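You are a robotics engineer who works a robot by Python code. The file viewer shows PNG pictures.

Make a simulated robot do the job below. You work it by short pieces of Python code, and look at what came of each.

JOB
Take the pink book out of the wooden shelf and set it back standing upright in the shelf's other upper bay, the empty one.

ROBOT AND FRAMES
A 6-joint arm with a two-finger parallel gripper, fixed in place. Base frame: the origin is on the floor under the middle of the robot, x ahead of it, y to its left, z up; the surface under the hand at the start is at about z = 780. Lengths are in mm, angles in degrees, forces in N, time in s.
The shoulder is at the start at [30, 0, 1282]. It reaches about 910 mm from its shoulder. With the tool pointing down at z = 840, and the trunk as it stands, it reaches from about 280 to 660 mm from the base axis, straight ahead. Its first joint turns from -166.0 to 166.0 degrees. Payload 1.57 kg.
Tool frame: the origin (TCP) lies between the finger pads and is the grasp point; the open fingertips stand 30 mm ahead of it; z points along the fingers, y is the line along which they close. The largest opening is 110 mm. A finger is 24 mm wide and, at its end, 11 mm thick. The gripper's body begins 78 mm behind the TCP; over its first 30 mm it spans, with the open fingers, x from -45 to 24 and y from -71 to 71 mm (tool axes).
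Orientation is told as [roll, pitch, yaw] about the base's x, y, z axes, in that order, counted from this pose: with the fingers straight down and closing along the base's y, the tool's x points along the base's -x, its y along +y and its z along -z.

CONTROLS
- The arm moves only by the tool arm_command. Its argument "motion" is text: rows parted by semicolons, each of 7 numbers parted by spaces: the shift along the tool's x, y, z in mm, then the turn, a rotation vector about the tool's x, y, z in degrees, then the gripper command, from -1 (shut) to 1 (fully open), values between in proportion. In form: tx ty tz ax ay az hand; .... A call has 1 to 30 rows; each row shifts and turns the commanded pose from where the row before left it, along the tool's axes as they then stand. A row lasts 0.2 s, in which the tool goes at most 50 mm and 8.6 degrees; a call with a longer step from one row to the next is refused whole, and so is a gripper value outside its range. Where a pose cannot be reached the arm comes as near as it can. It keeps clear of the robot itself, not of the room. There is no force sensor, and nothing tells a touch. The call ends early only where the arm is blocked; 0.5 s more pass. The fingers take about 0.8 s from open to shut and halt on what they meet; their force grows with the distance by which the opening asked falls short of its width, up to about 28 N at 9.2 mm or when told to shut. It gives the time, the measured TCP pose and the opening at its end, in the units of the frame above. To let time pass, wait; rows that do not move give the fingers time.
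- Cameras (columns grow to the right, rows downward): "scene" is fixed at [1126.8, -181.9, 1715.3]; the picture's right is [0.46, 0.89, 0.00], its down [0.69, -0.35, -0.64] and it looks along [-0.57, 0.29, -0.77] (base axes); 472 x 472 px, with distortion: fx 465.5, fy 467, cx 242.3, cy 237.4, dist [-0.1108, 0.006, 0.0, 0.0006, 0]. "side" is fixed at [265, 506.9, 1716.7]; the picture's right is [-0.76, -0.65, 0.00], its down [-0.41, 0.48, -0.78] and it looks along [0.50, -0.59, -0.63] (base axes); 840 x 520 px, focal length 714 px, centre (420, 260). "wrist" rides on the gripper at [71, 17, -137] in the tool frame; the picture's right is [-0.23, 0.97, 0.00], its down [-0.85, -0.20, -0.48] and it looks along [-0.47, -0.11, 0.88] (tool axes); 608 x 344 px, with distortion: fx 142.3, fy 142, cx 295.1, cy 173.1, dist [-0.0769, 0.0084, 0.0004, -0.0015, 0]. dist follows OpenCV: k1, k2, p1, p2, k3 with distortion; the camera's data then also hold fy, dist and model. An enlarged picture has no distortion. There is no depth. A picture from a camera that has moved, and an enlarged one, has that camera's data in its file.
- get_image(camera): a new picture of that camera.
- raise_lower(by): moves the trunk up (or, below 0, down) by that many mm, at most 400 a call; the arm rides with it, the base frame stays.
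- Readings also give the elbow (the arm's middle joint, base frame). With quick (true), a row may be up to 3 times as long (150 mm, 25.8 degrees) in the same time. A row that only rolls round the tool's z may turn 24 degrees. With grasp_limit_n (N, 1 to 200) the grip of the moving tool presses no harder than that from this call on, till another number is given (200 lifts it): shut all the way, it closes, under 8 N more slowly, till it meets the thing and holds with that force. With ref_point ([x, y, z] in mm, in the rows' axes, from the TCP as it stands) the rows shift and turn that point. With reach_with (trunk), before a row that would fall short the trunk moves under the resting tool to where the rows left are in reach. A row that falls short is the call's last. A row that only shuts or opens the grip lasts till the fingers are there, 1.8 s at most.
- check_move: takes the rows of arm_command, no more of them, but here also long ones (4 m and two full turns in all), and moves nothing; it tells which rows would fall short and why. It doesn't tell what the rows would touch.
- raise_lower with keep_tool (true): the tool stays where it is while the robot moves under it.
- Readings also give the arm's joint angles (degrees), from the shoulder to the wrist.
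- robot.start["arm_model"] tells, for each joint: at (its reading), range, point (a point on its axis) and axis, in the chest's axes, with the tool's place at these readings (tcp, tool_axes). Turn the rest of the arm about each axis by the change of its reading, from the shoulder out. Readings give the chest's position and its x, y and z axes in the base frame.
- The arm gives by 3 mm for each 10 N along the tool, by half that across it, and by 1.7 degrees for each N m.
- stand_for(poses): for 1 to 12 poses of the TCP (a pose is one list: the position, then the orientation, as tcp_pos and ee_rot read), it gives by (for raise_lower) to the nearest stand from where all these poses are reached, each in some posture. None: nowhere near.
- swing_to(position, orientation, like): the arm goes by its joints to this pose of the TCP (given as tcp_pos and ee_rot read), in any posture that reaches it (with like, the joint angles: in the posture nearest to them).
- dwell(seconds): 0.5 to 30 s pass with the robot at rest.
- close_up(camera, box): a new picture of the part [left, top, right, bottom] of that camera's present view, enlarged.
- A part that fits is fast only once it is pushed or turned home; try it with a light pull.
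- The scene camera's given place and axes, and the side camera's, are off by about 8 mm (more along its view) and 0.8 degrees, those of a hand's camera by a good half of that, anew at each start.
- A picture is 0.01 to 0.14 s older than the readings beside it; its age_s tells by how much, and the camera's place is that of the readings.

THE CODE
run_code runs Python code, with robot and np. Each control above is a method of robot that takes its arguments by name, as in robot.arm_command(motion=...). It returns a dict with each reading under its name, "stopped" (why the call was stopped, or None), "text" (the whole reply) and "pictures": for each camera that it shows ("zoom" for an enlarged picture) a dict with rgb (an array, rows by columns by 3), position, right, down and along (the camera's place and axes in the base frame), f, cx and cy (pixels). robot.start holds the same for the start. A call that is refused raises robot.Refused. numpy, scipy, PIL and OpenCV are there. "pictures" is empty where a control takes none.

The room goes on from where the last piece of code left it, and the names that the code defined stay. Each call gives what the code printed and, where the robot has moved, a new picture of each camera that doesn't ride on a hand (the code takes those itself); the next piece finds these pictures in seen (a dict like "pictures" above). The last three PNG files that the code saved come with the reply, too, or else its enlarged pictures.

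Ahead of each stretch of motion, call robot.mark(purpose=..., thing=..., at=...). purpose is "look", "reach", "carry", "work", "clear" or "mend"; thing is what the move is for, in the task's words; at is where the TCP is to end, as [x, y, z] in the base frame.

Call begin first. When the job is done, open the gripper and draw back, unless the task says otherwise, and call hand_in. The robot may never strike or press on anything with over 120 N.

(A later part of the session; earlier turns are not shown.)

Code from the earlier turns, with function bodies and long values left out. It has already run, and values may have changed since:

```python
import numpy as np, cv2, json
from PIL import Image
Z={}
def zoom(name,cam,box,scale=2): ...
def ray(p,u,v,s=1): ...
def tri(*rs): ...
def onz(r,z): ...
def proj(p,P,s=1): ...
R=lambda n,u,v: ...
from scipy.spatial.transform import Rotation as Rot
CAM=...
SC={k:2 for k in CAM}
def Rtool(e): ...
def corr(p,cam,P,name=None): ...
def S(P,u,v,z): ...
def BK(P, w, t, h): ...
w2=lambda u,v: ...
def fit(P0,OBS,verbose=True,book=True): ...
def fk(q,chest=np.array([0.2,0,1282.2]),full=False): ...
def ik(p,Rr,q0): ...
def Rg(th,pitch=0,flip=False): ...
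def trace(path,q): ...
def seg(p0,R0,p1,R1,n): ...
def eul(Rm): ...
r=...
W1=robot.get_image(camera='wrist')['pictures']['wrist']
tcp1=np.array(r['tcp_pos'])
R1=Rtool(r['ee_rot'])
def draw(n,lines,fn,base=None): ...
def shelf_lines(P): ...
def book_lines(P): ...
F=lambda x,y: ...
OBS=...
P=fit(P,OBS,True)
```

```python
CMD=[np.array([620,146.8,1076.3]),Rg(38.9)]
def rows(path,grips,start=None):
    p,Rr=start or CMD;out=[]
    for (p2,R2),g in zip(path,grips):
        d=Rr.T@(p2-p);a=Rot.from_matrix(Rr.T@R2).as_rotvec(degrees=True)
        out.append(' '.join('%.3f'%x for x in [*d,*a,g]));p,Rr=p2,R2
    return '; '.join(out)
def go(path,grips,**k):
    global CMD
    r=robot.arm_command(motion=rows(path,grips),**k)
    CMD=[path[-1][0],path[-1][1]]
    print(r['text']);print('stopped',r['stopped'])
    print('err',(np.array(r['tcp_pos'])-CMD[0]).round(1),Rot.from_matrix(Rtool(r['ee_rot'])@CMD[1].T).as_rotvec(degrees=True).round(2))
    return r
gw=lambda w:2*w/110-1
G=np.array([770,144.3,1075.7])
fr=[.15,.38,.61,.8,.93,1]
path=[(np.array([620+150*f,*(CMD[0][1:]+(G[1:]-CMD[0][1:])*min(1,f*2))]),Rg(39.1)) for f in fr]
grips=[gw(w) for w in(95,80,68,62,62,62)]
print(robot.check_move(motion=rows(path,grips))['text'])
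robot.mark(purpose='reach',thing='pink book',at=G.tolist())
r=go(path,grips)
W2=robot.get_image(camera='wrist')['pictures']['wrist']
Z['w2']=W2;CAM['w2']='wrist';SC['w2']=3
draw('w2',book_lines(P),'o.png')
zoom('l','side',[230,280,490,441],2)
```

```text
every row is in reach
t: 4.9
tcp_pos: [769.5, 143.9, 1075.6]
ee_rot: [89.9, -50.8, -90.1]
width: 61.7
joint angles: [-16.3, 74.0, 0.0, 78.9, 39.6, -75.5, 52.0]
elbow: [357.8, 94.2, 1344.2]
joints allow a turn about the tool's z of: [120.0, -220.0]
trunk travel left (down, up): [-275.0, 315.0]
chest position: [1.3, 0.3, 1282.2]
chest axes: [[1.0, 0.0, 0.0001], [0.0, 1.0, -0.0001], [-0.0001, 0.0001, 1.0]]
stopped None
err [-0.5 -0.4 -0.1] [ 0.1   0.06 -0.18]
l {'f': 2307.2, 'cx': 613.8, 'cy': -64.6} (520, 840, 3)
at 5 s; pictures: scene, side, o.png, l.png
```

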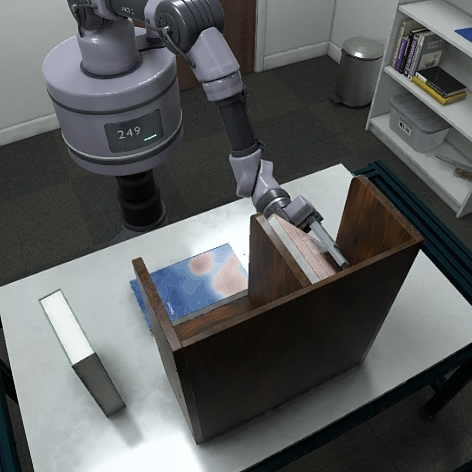

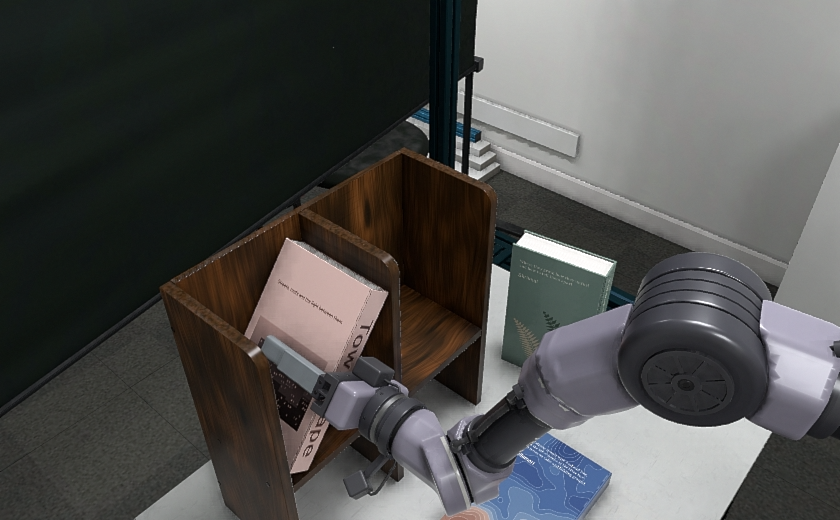

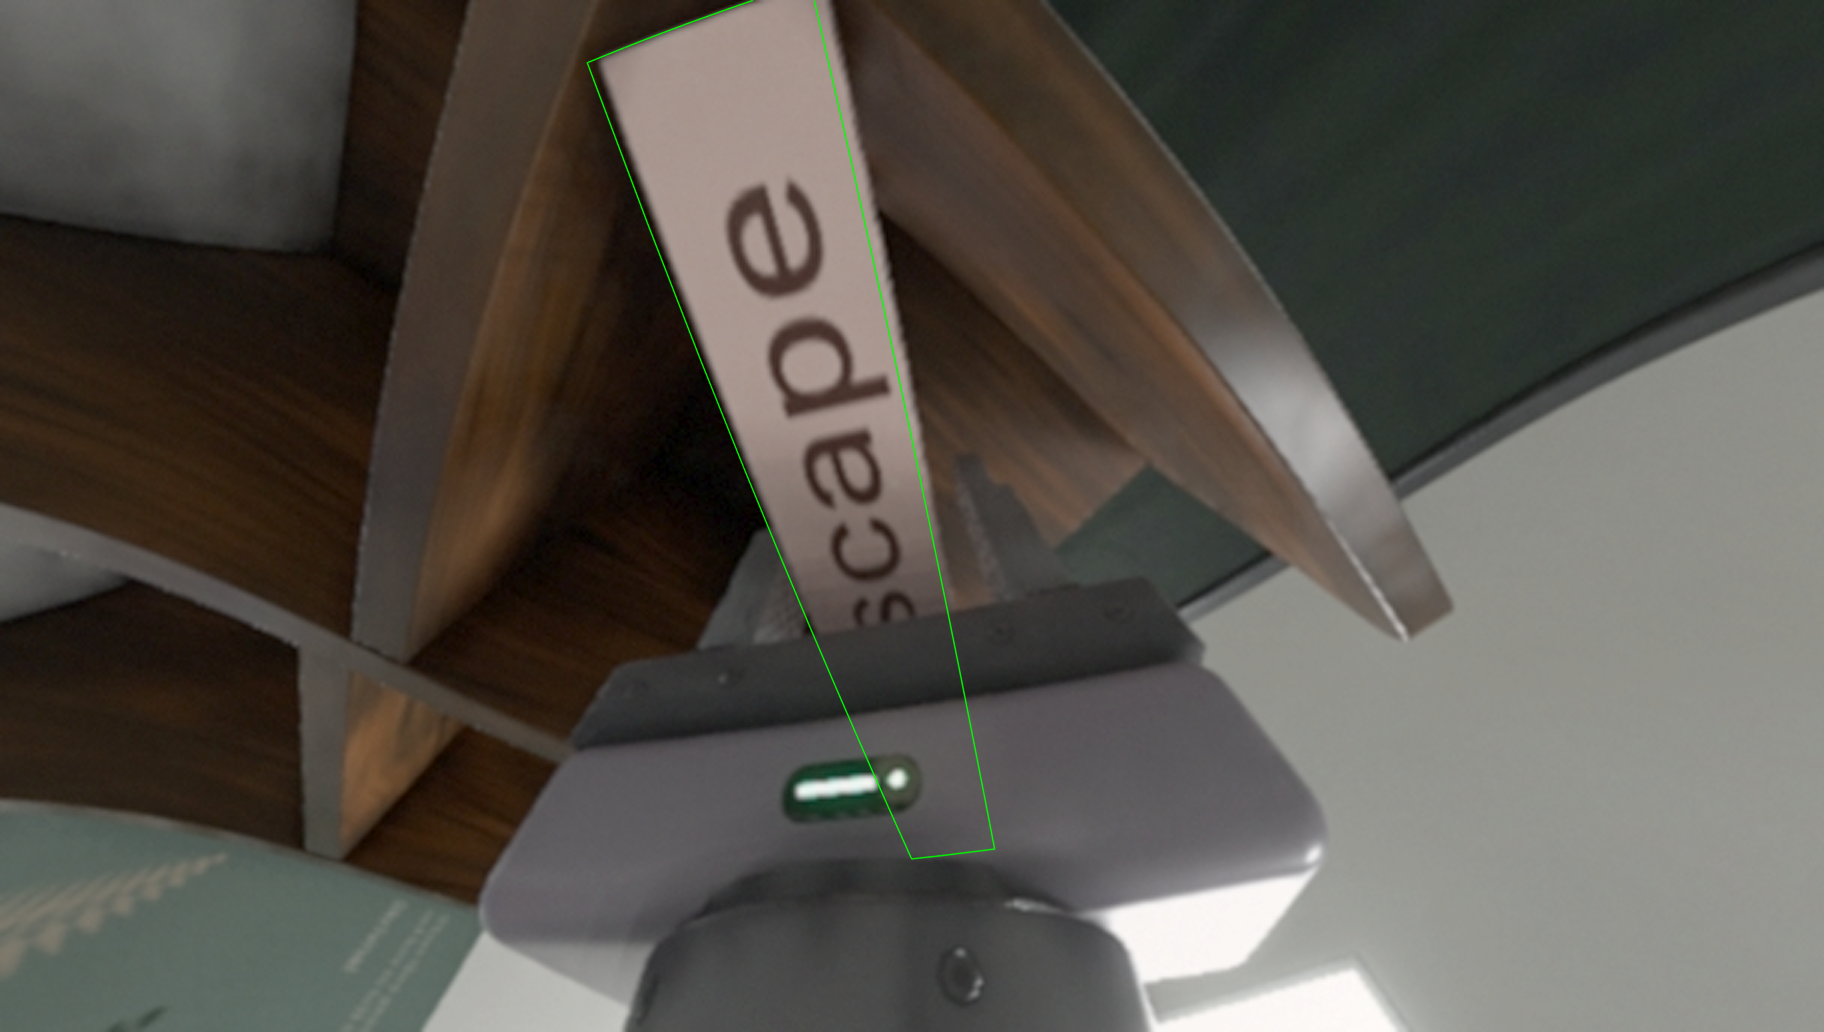

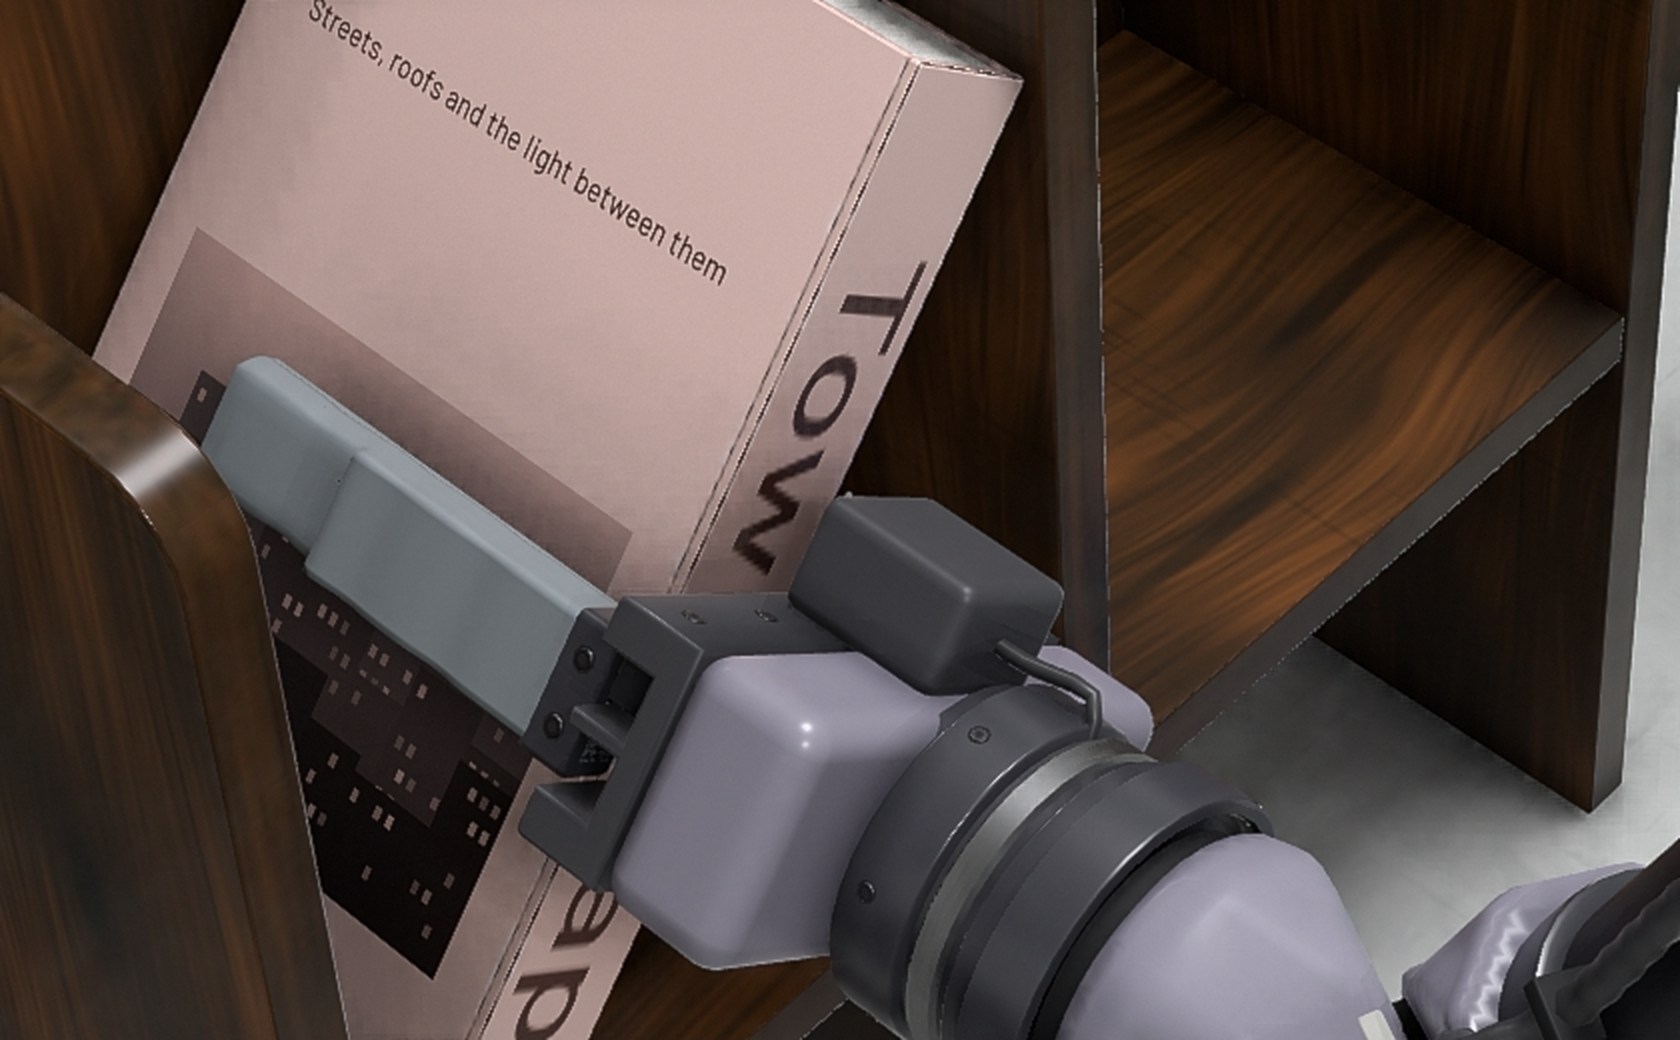

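```python
robot.mark(purpose='reach',thing='pink book',at=G.tolist())
r=go([tuple(CMD)],[-1])
rg=r
W3=robot.get_image(camera='wrist')['pictures']['wrist']
Z['w3']=W3;CAM['w3']='wrist';SC['w3']=3
draw('w3',book_lines(P),'o.png')
```

```text
t: 6.0
tcp_pos: [769.4, 145.6, 1076.8]
ee_rot: [90.0, -50.8, -90.1]
width: 33.6
joint angles: [-16.4, 74.0, 0.0, 78.7, 39.6, -75.4, 51.9]
elbow: [355.4, 95.9, 1341.5]
joints allow a turn about the tool's z of: [120.0, -220.0]
trunk travel left (down, up): [-275.0, 315.0]
chest position: [1.2, 0.6, 1282.2]
chest axes: [[1.0, 0.0, 0.0002], [0.0, 1.0, -0.0003], [-0.0002, 0.0003, 1.0]]
stopped None
err [-0.6  1.3  1.1] [ 0.1 -0.  -0.1]
at 6 s; pictures: scene, side, o.png
```

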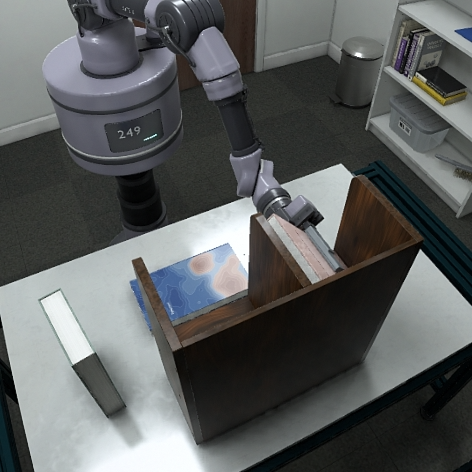

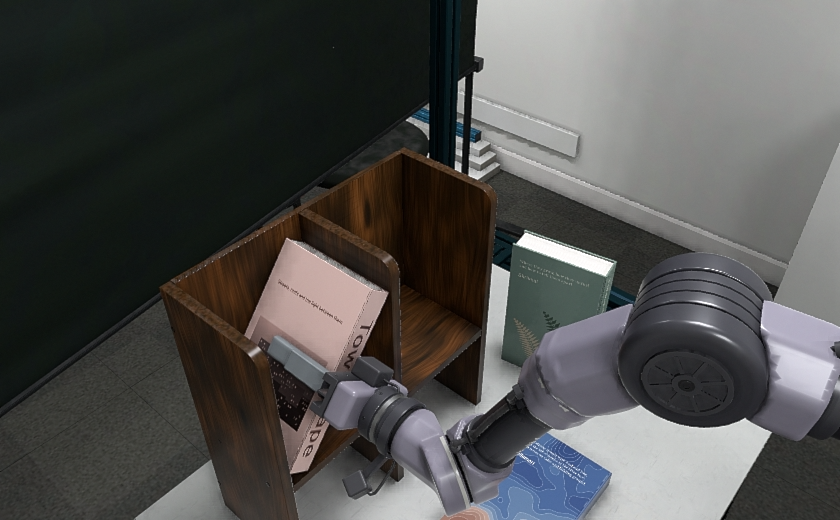

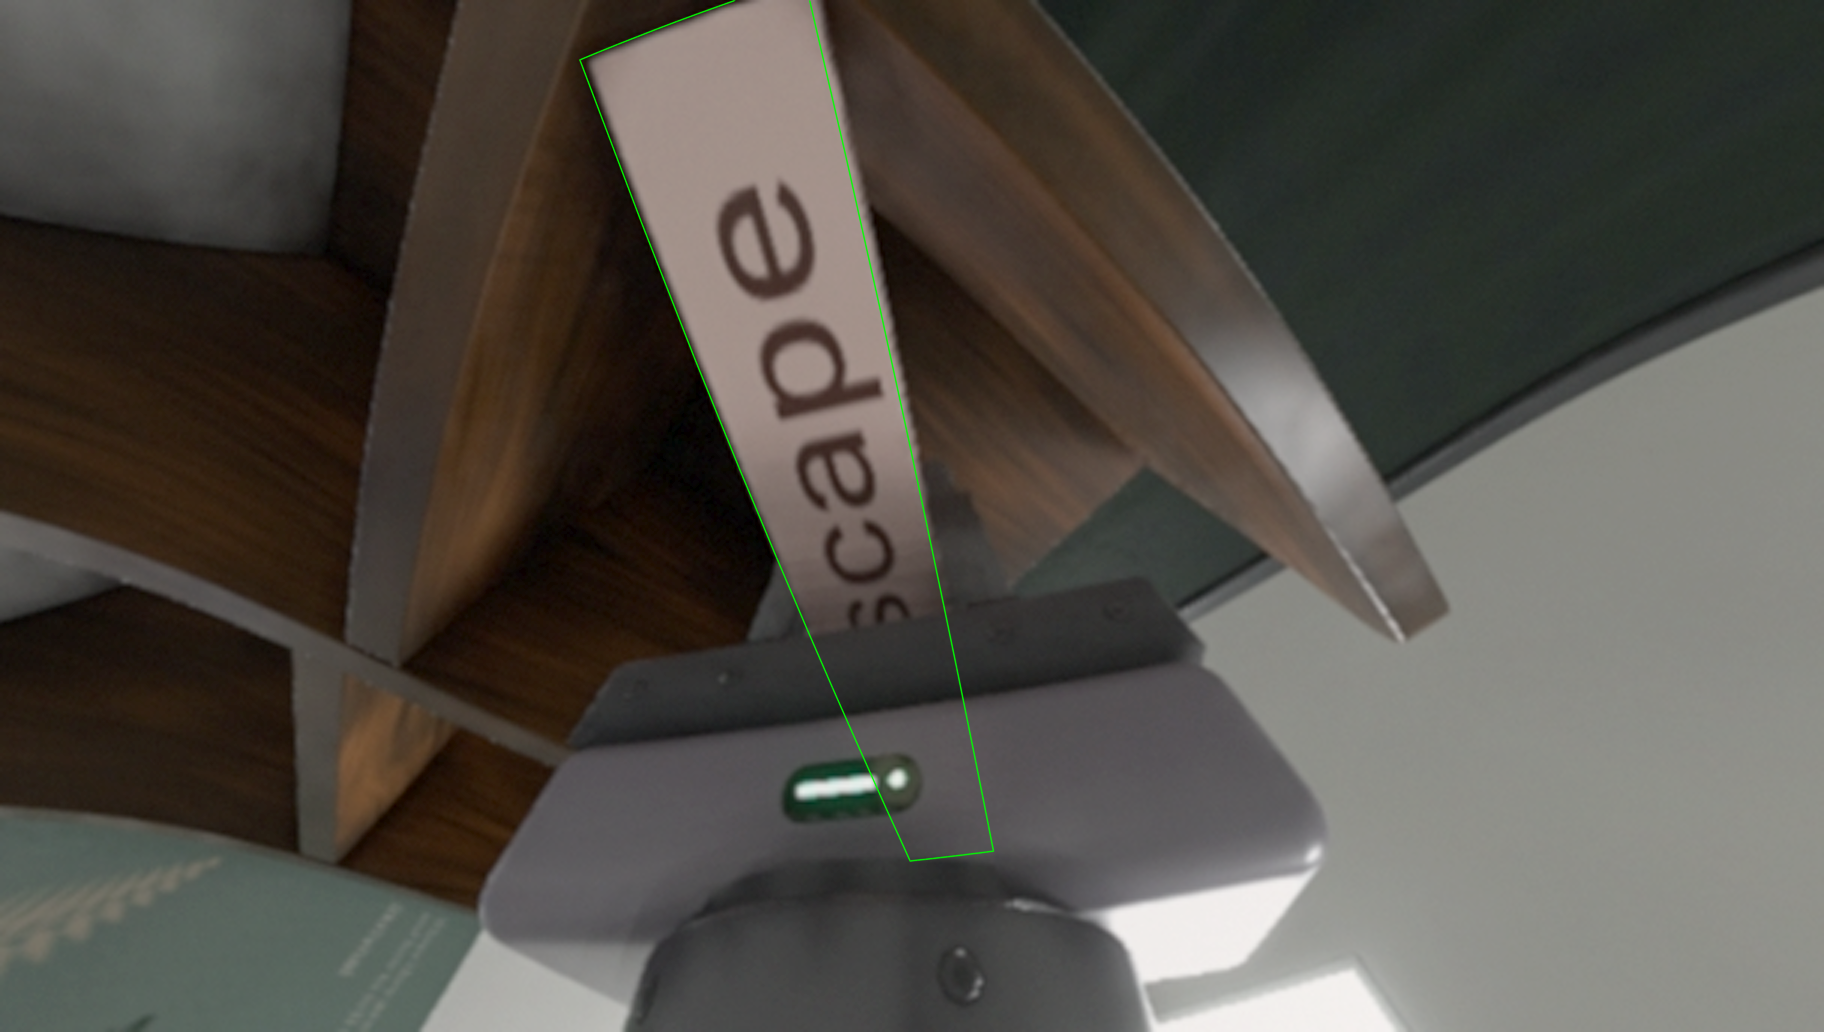

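```python
wp=[(770,145.3,1084,36.5),(767,145.3,1094,31.5),(755,145,1102,25),(732,145,1106,18)]
path=[(np.array(w[:3],float),Rg(w[3])) for w in wp]
robot.mark(purpose='carry',thing='pink book',at=[770,-47,1077])
r=go(path,[-1]*len(path))
def held(r,r0=rg):
    p0,R0=np.array(r0['tcp_pos']),Rtool(r0['ee_rot']);p1,R1_=np.array(r['tcp_pos']),Rtool(r['ee_rot'])
    f=lambda X:p1+R1_@(R0.T@(X+np.array([0,1,.8])-p0))
    C={(i,j,k):f(BK(P,i*P['bW'],j*P['bT'],k*P['bH'])) for i in(0,1) for j in(0,1) for k in(0,1)}
    return C,[(C[a],C[b]) for a in C for b in C if a<b and sum(abs(np.array(a)-b))==1]
def wrist(n,L,fn='o.png'):
    Z[n]=robot.get_image(camera='wrist')['pictures']['wrist'];CAM[n]='wrist';SC[n]=3;draw(n,L,fn)
C,L=held(r)
wrist('w4',L)
zoom('m','side',[170,190,570,438],2);CAM['m']='side';SC['m']=2;draw('m',L,'m.png')
```

```text
t: 7.3
tcp_pos: [732.8, 144.9, 1107.4]
ee_rot: [89.1, -72.1, -89.1]
width: 33.6
joint angles: [-17.4, 66.1, 0.0, 91.9, 41.8, -81.5, 34.5]
elbow: [342.9, 99.7, 1389.5]
joints allow a turn about the tool's z of: [130.0, -200.0]
trunk travel left (down, up): [-275.0, 315.0]
chest position: [1.8, 0.2, 1282.2]
chest axes: [[1.0, 0.0, -0.0004], [0.0, 1.0, 0.0], [0.0004, 0.0, 1.0]]
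stopped None
err [ 0.8 -0.1  1.4] [-0.1   0.28  0.04]
m {'f': 1497.8, 'cx': 524.8, 'cy': 146.8} (520, 840, 3)
at 7 s; pictures: scene, side, o.png, m.png
```

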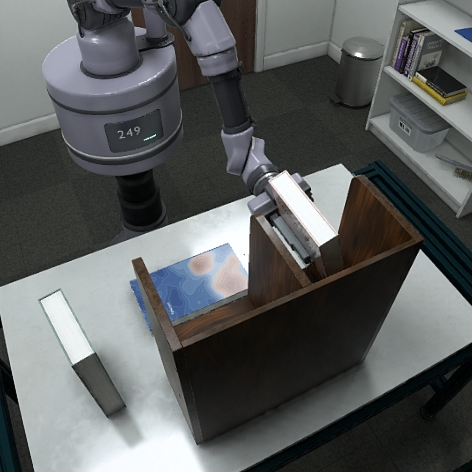

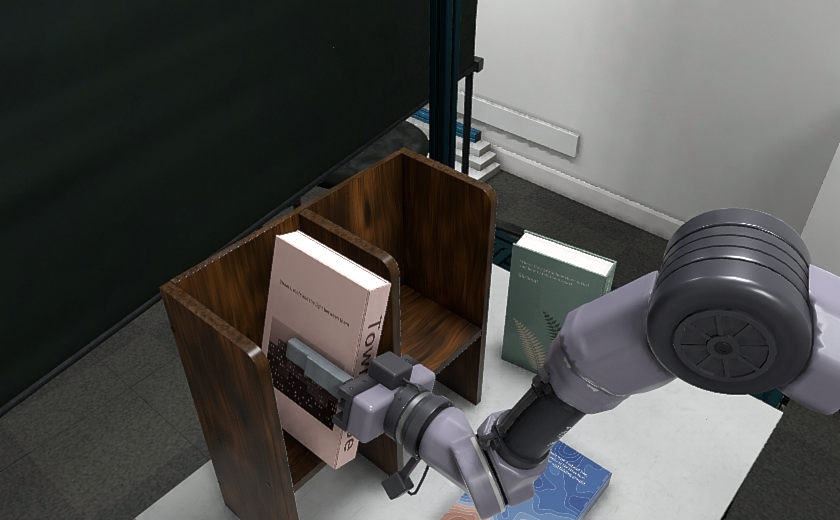

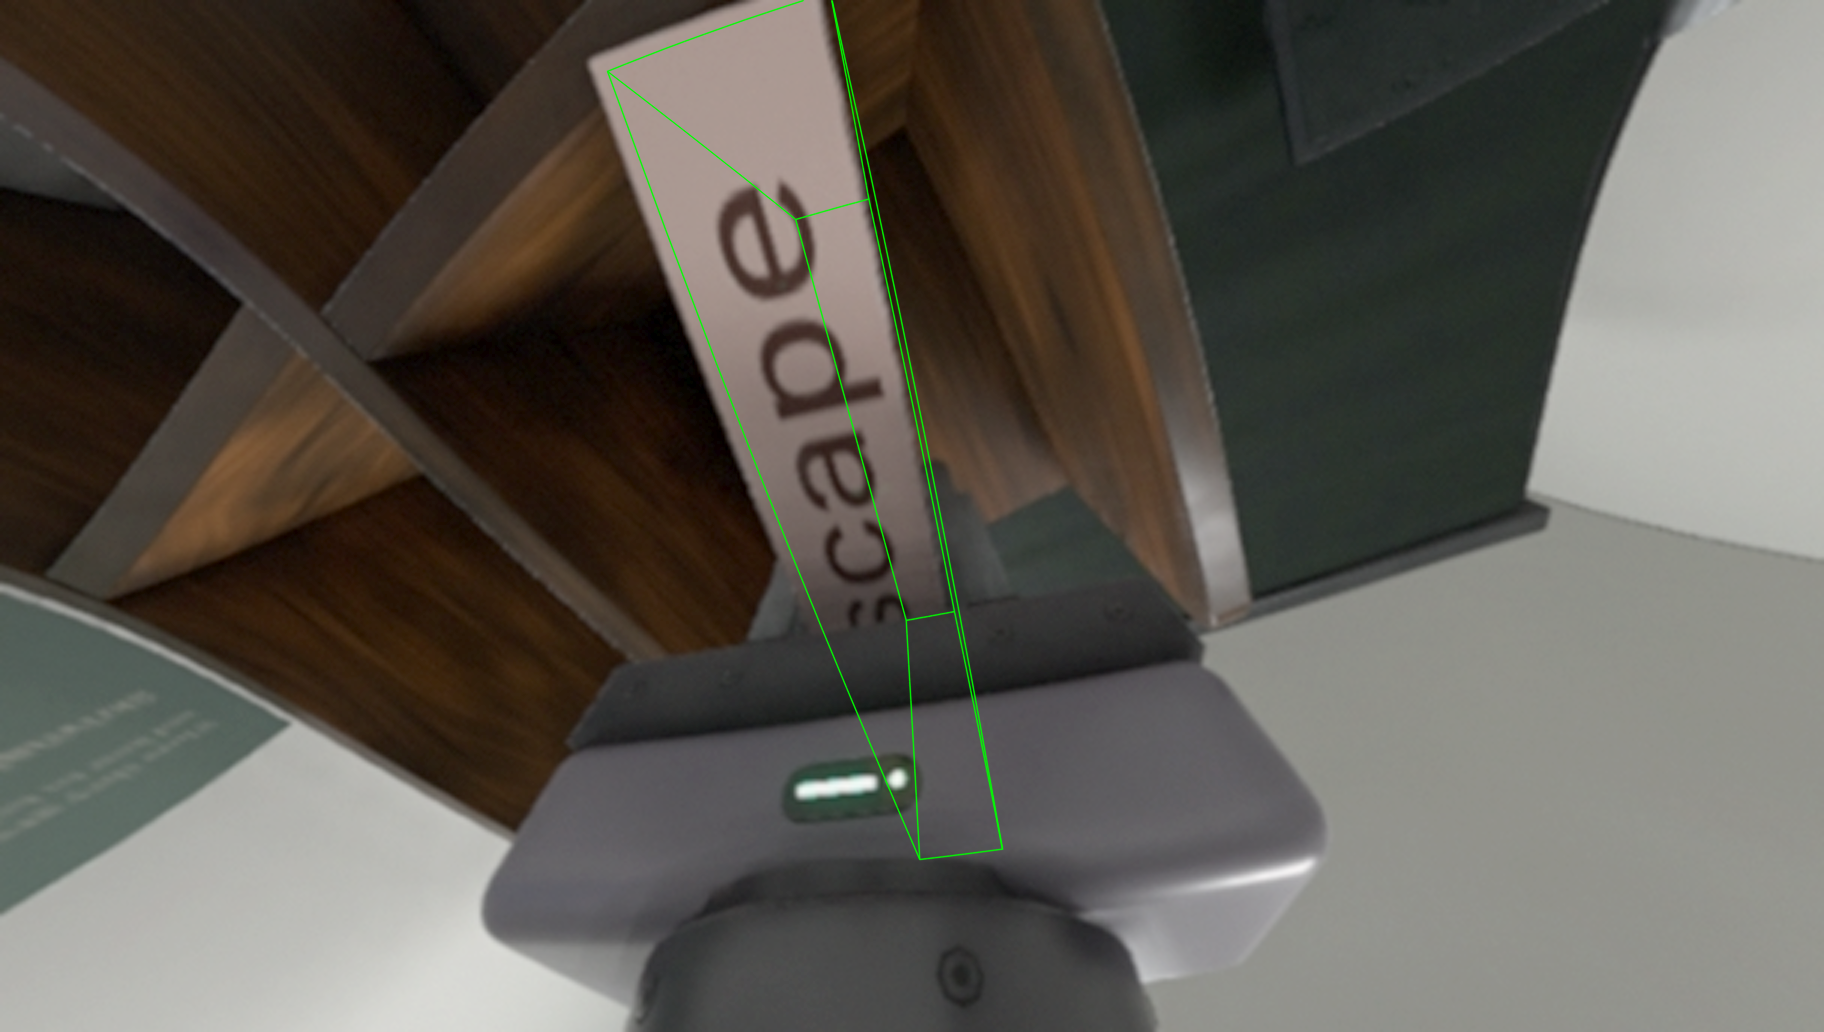

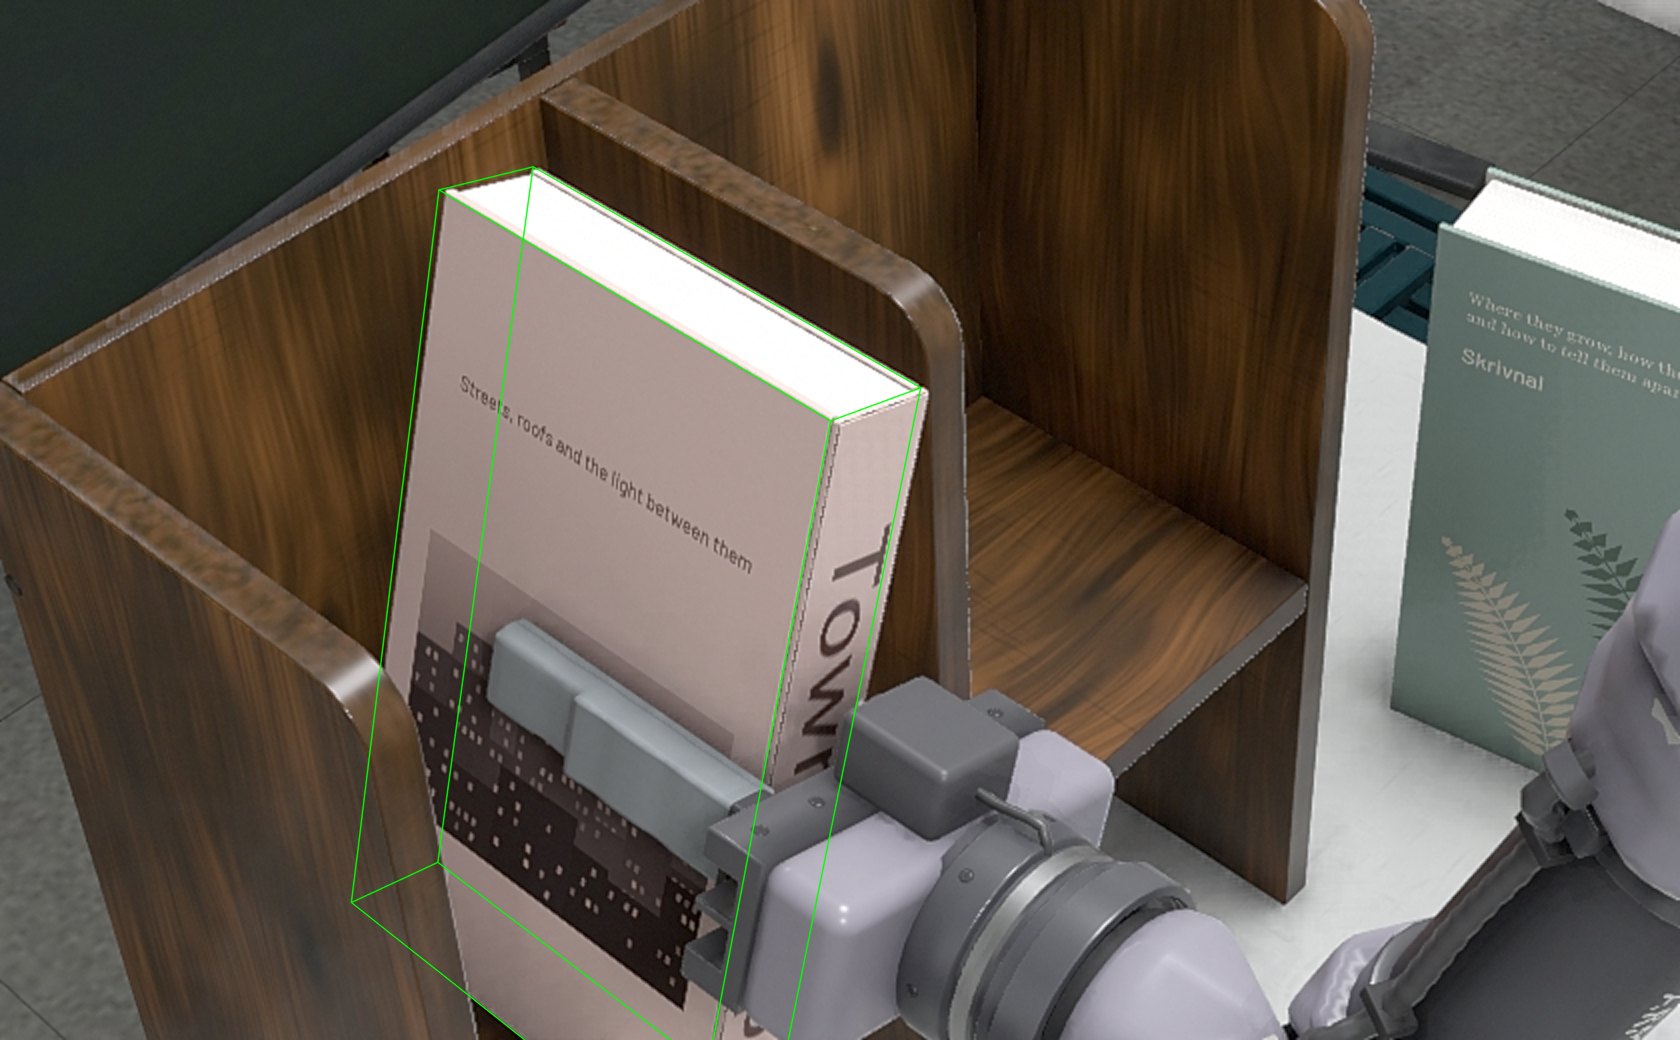

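```python
wp=[(712,145,1106,13),(677,145,1106,7),(640,142,1105,2),(610,128,1104,0),(597,100,1103,0),(594,65,1101,0),(594,28,1099,0),(597,-7,1097,0),(610,-34,1095,0),(638,-46,1093,0),(675,-47.5,1091,0),(712,-47.5,1089,0),(742,-47.5,1088,0),(761,-47.5,1087,0),(768.5,-47.5,1086,0)]
path=[(np.array(w[:3],float),Rg(w[3])) for w in wp]
ck=robot.check_move(motion=rows(path,[-1]*len(path)))['text'];print(ck)
if 'every row' in ck:
    robot.mark(purpose='carry',thing='pink book',at=[769,-47.5,1077])
    r=go(path,[-1]*len(path))
    C,L=held(r)
    for k,v in C.items():print(k,v.round(1))
    wrist('w5',L+shelf_lines(P))
    zoom('m','side',[310,150,630,420],2);draw('m',L+shelf_lines(P),'m.png')
    zoom('n','scene',[120,190,330,400],2);CAM['n']='scene';SC['n']=2;draw('n',L,'n.png')
```

```text
every row is in reach
t: 10.6
tcp_pos: [766.8, -46.6, 1085.5]
ee_rot: [-89.9, -89.8, 89.7]
width: 33.6
joint angles: [5.3, 70.7, 0.0, 85.7, 16.5, -78.6, 24.4]
elbow: [364.4, -30.1, 1359.3]
joints allow a turn about the tool's z of: [140.0, -190.0]
trunk travel left (down, up): [-275.0, 315.0]
chest position: [1.6, 0.3, 1282.2]
chest axes: [[1.0, 0.0, -0.0001], [0.0, 1.0, 0.0], [0.0001, 0.0, 1.0]]
stopped None
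err [-1.7  0.9 -0.5] [-0.2  0.  -0.2]
(0, 0, 0) [702.5 -64.8 966.1]
(0, 0, 1) [ 702.9  -63.5 1205.2]
(0, 1, 0) [702.5 -31.  966. ]
(0, 1, 1) [ 703.   -29.7 1205. ]
(1, 0, 0) [848.6 -65.  965.9]
(1, 0, 1) [ 849.   -63.7 1205. ]
(1, 1, 0) [848.6 -31.2 965.7]
(1, 1, 1) [ 849.1  -29.9 1204.8]
code10:16: RuntimeWarning: invalid value encountered in cast
  cv2.polylines(im,[np.round(q*8).astype(np.int32)],False,(0,255,0),1,cv2.LINE_AA,3)
m {'f': 1375.8, 'cx': 323.7, 'cy': 211.9} (520, 840, 3)
n {'f': 1025.4, 'cx': 275.4, 'cy': 105.9} (472, 472, 3)
at 11 s; pictures: scene, side, o.png, m.png, n.png
```

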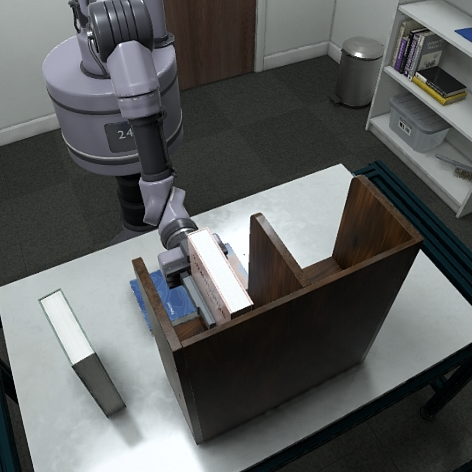

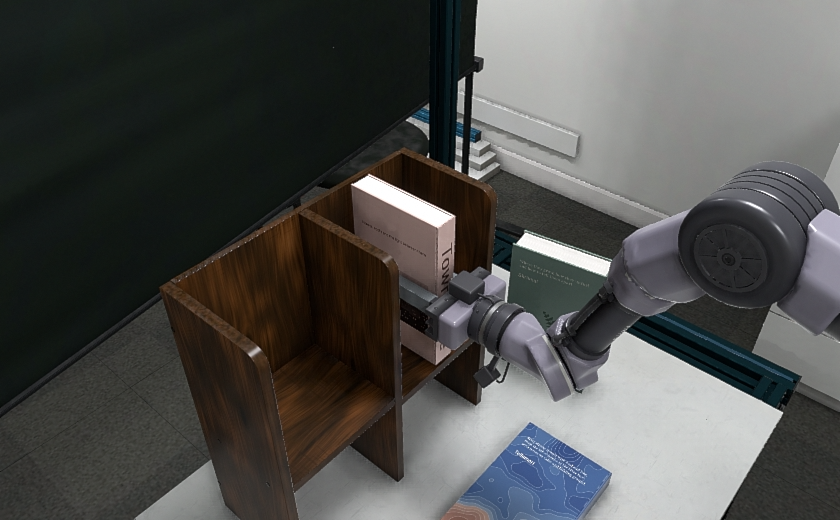

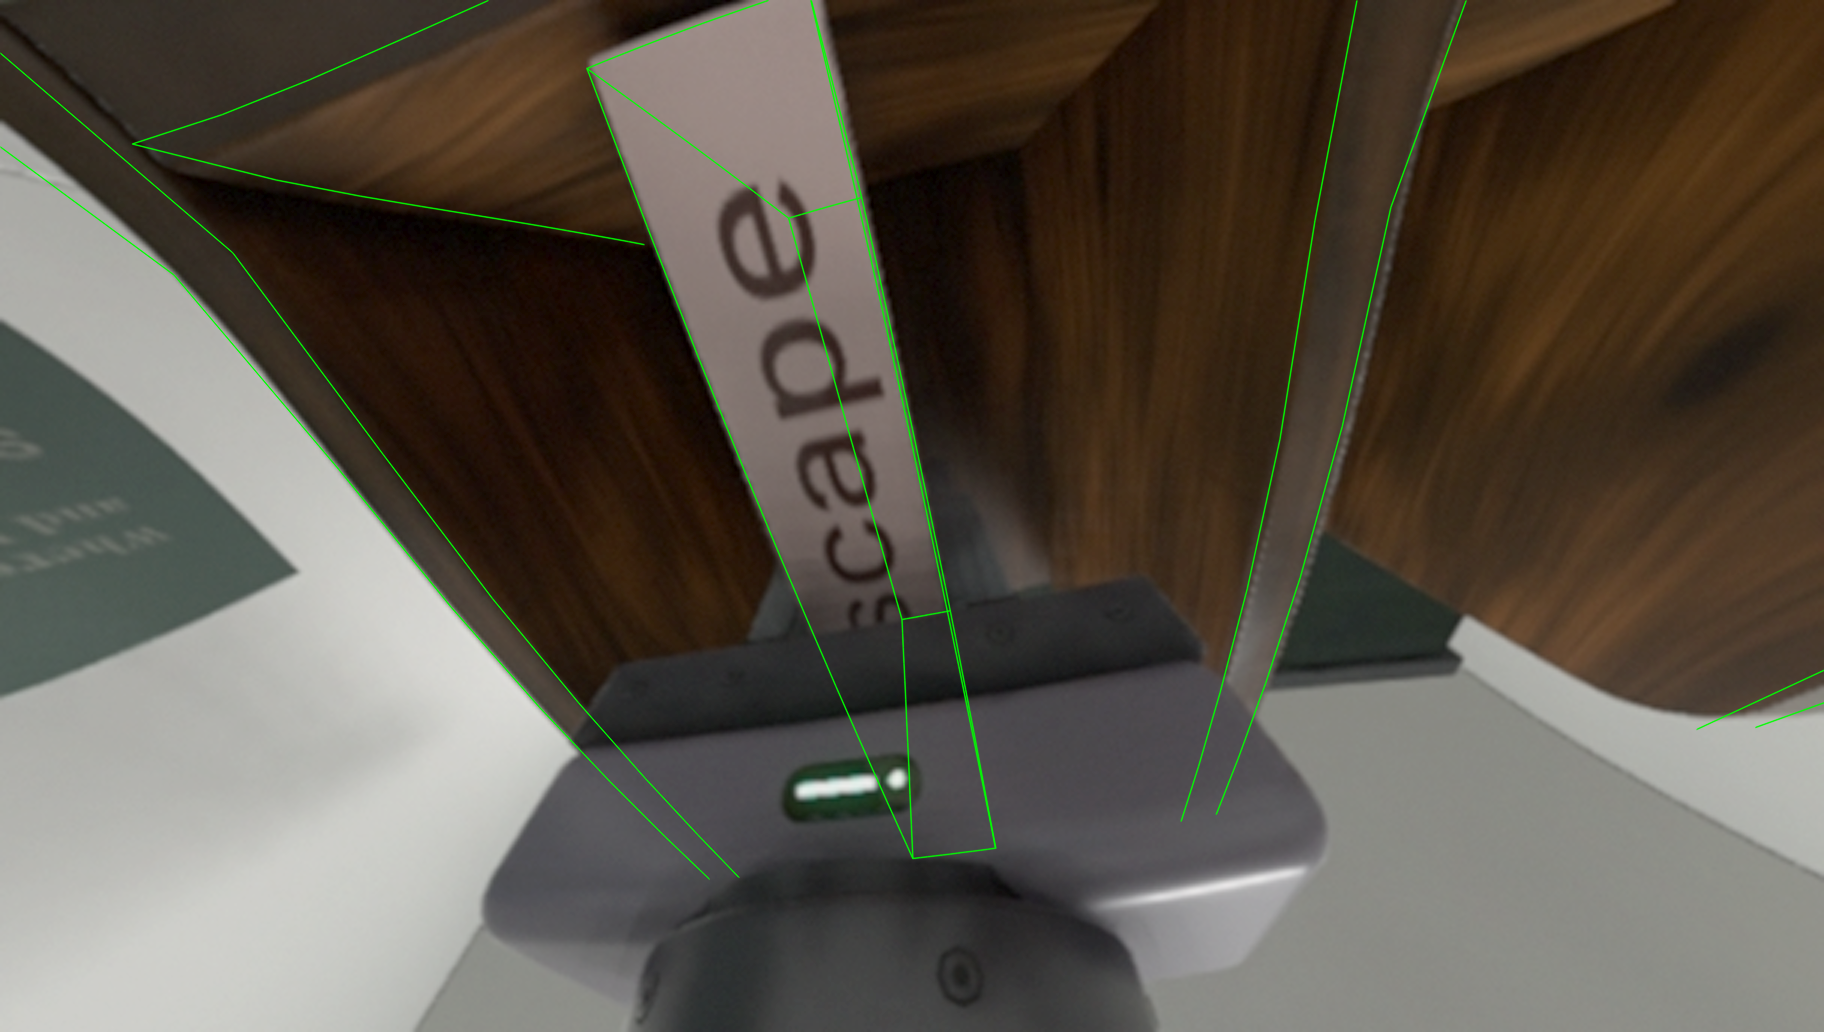

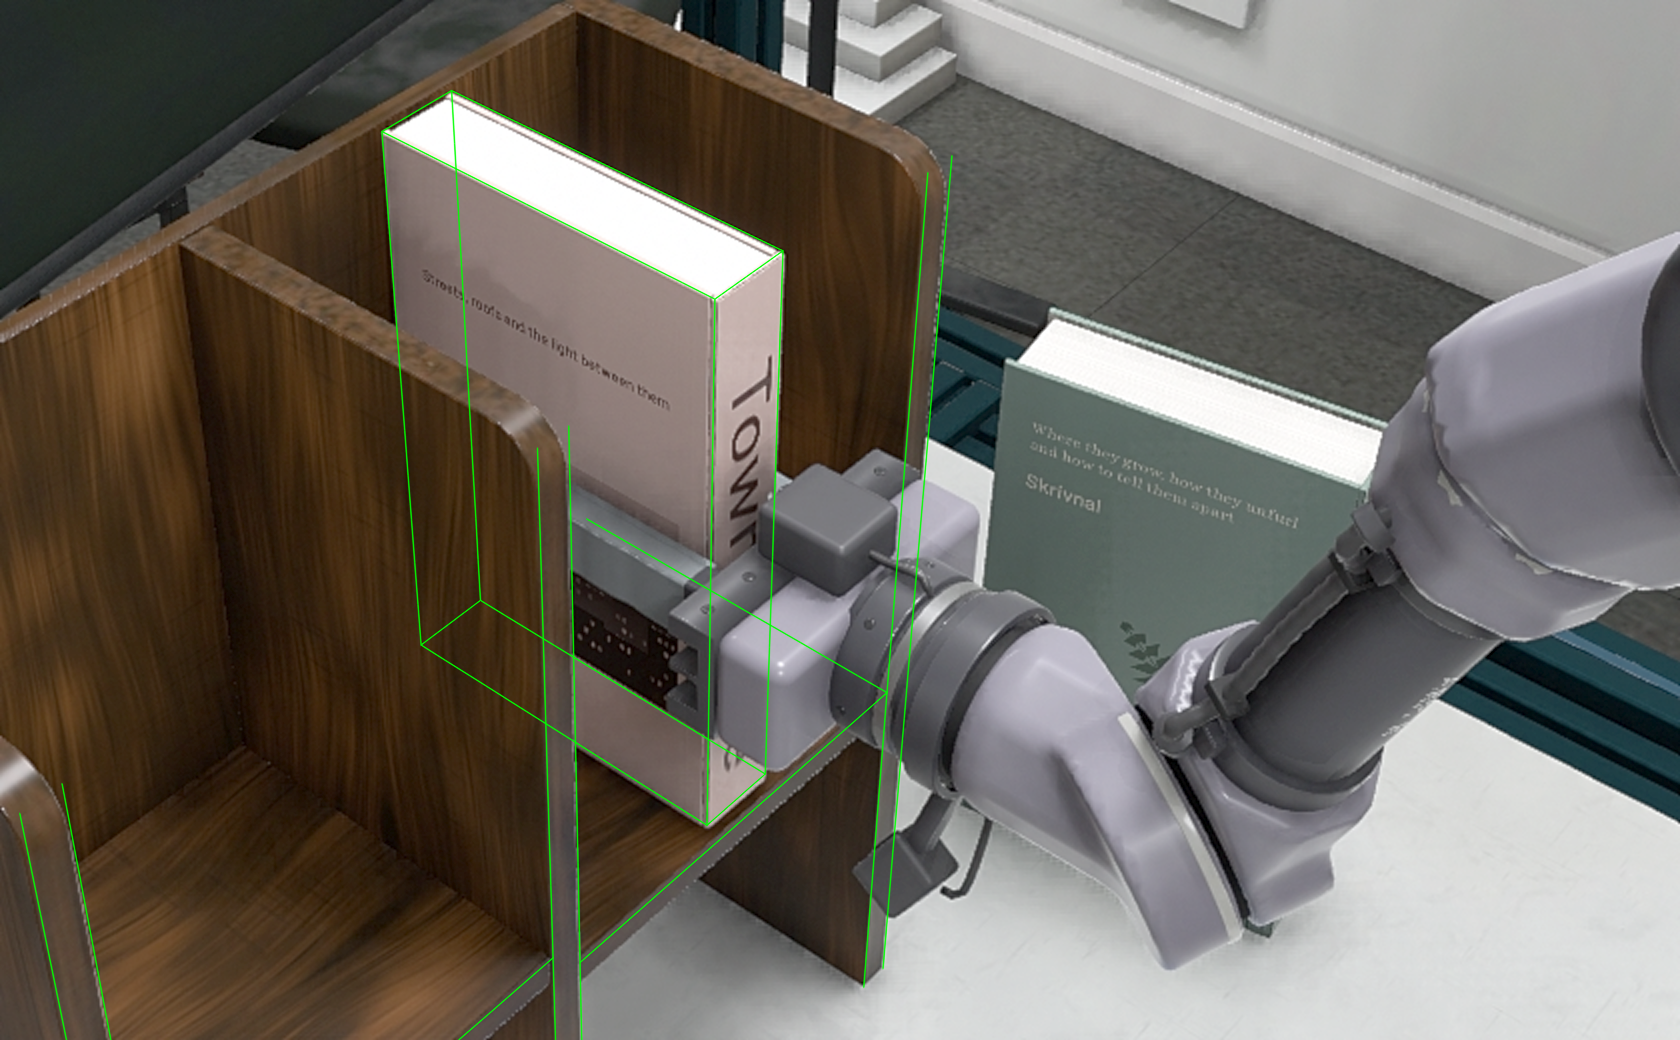

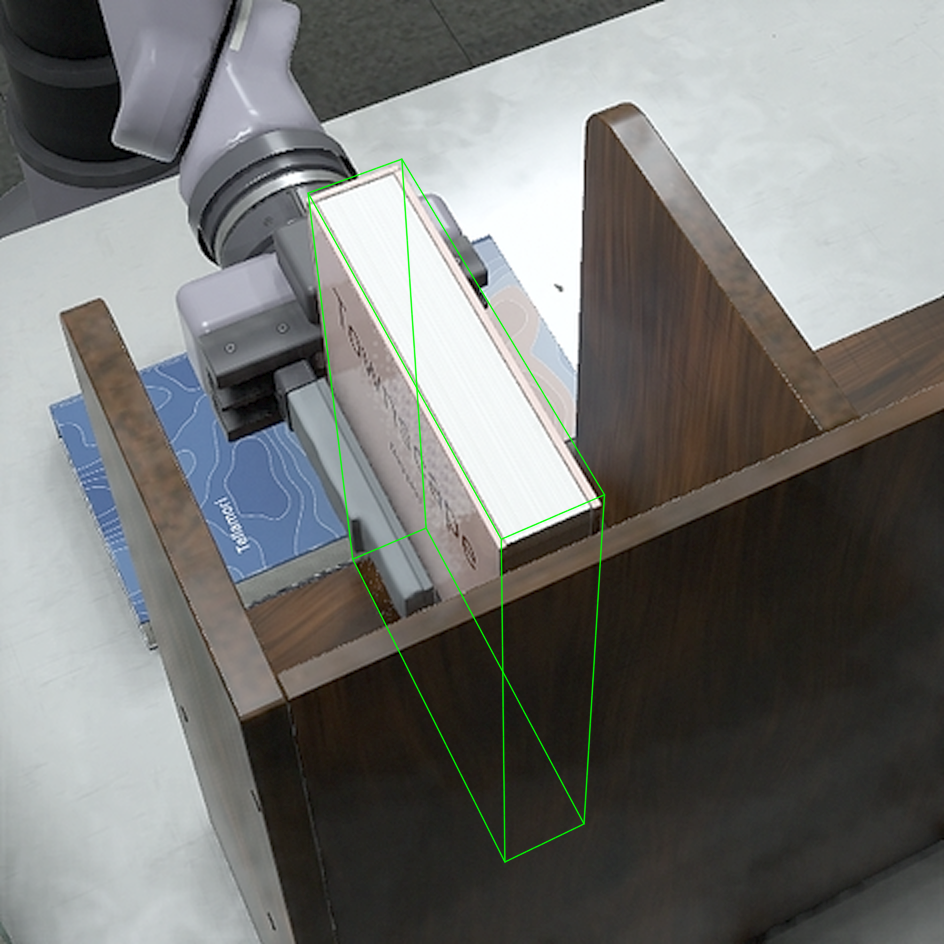

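```python
wp=[(769.5,-47.5,1081,.2),(770,-47.5,1077.8,.25),(770,-47.5,1076,.25)]
path=[(np.array(w[:3],float),Rg(w[3])) for w in wp]
robot.mark(purpose='carry',thing='pink book',at=[770,-47.5,1076])
r=go(path,[-1]*len(path))
C,L=held(r)
for k,v in C.items():print(k,v.round(1))
wrist('w6',[])
zoom('m','side',[395,320,485,376],2)
```

```text
t: 11.3
tcp_pos: [770.3, -45.9, 1079.5]
ee_rot: [-133.0, -89.8, 133.1]
width: 33.6
joint angles: [5.3, 72.1, 0.0, 83.8, 16.3, -78.1, 24.3]
elbow: [364.7, -28.6, 1354.9]
joints allow a turn about the tool's z of: [140.0, -190.0]
trunk travel left (down, up): [-275.0, 315.0]
chest position: [-0.1, 0.2, 1281.3]
chest axes: [[1.0, 0.0, 0.0007], [0.0, 1.0, 0.0], [-0.0007, 0.0, 1.0]]
stopped None
err [0.3 1.6 3.5] [-0.4  -0.14  0.1 ]
(0, 0, 0) [706.4 -64.4 960. ]
(0, 0, 1) [ 706.2  -63.3 1199.1]
(0, 1, 0) [706.2 -30.5 959.8]
(0, 1, 1) [ 706.1  -29.4 1198.9]
(1, 0, 0) [852.5 -63.8 960.1]
(1, 0, 1) [ 852.3  -62.7 1199.1]
(1, 1, 0) [852.3 -29.9 959.9]
(1, 1, 1) [ 852.2  -28.8 1199. ]
m {'f': 6633.2, 'cx': 234.3, 'cy': -557.1} (520, 840, 3)
at 11 s; pictures: scene, side, o.png, m.png
```

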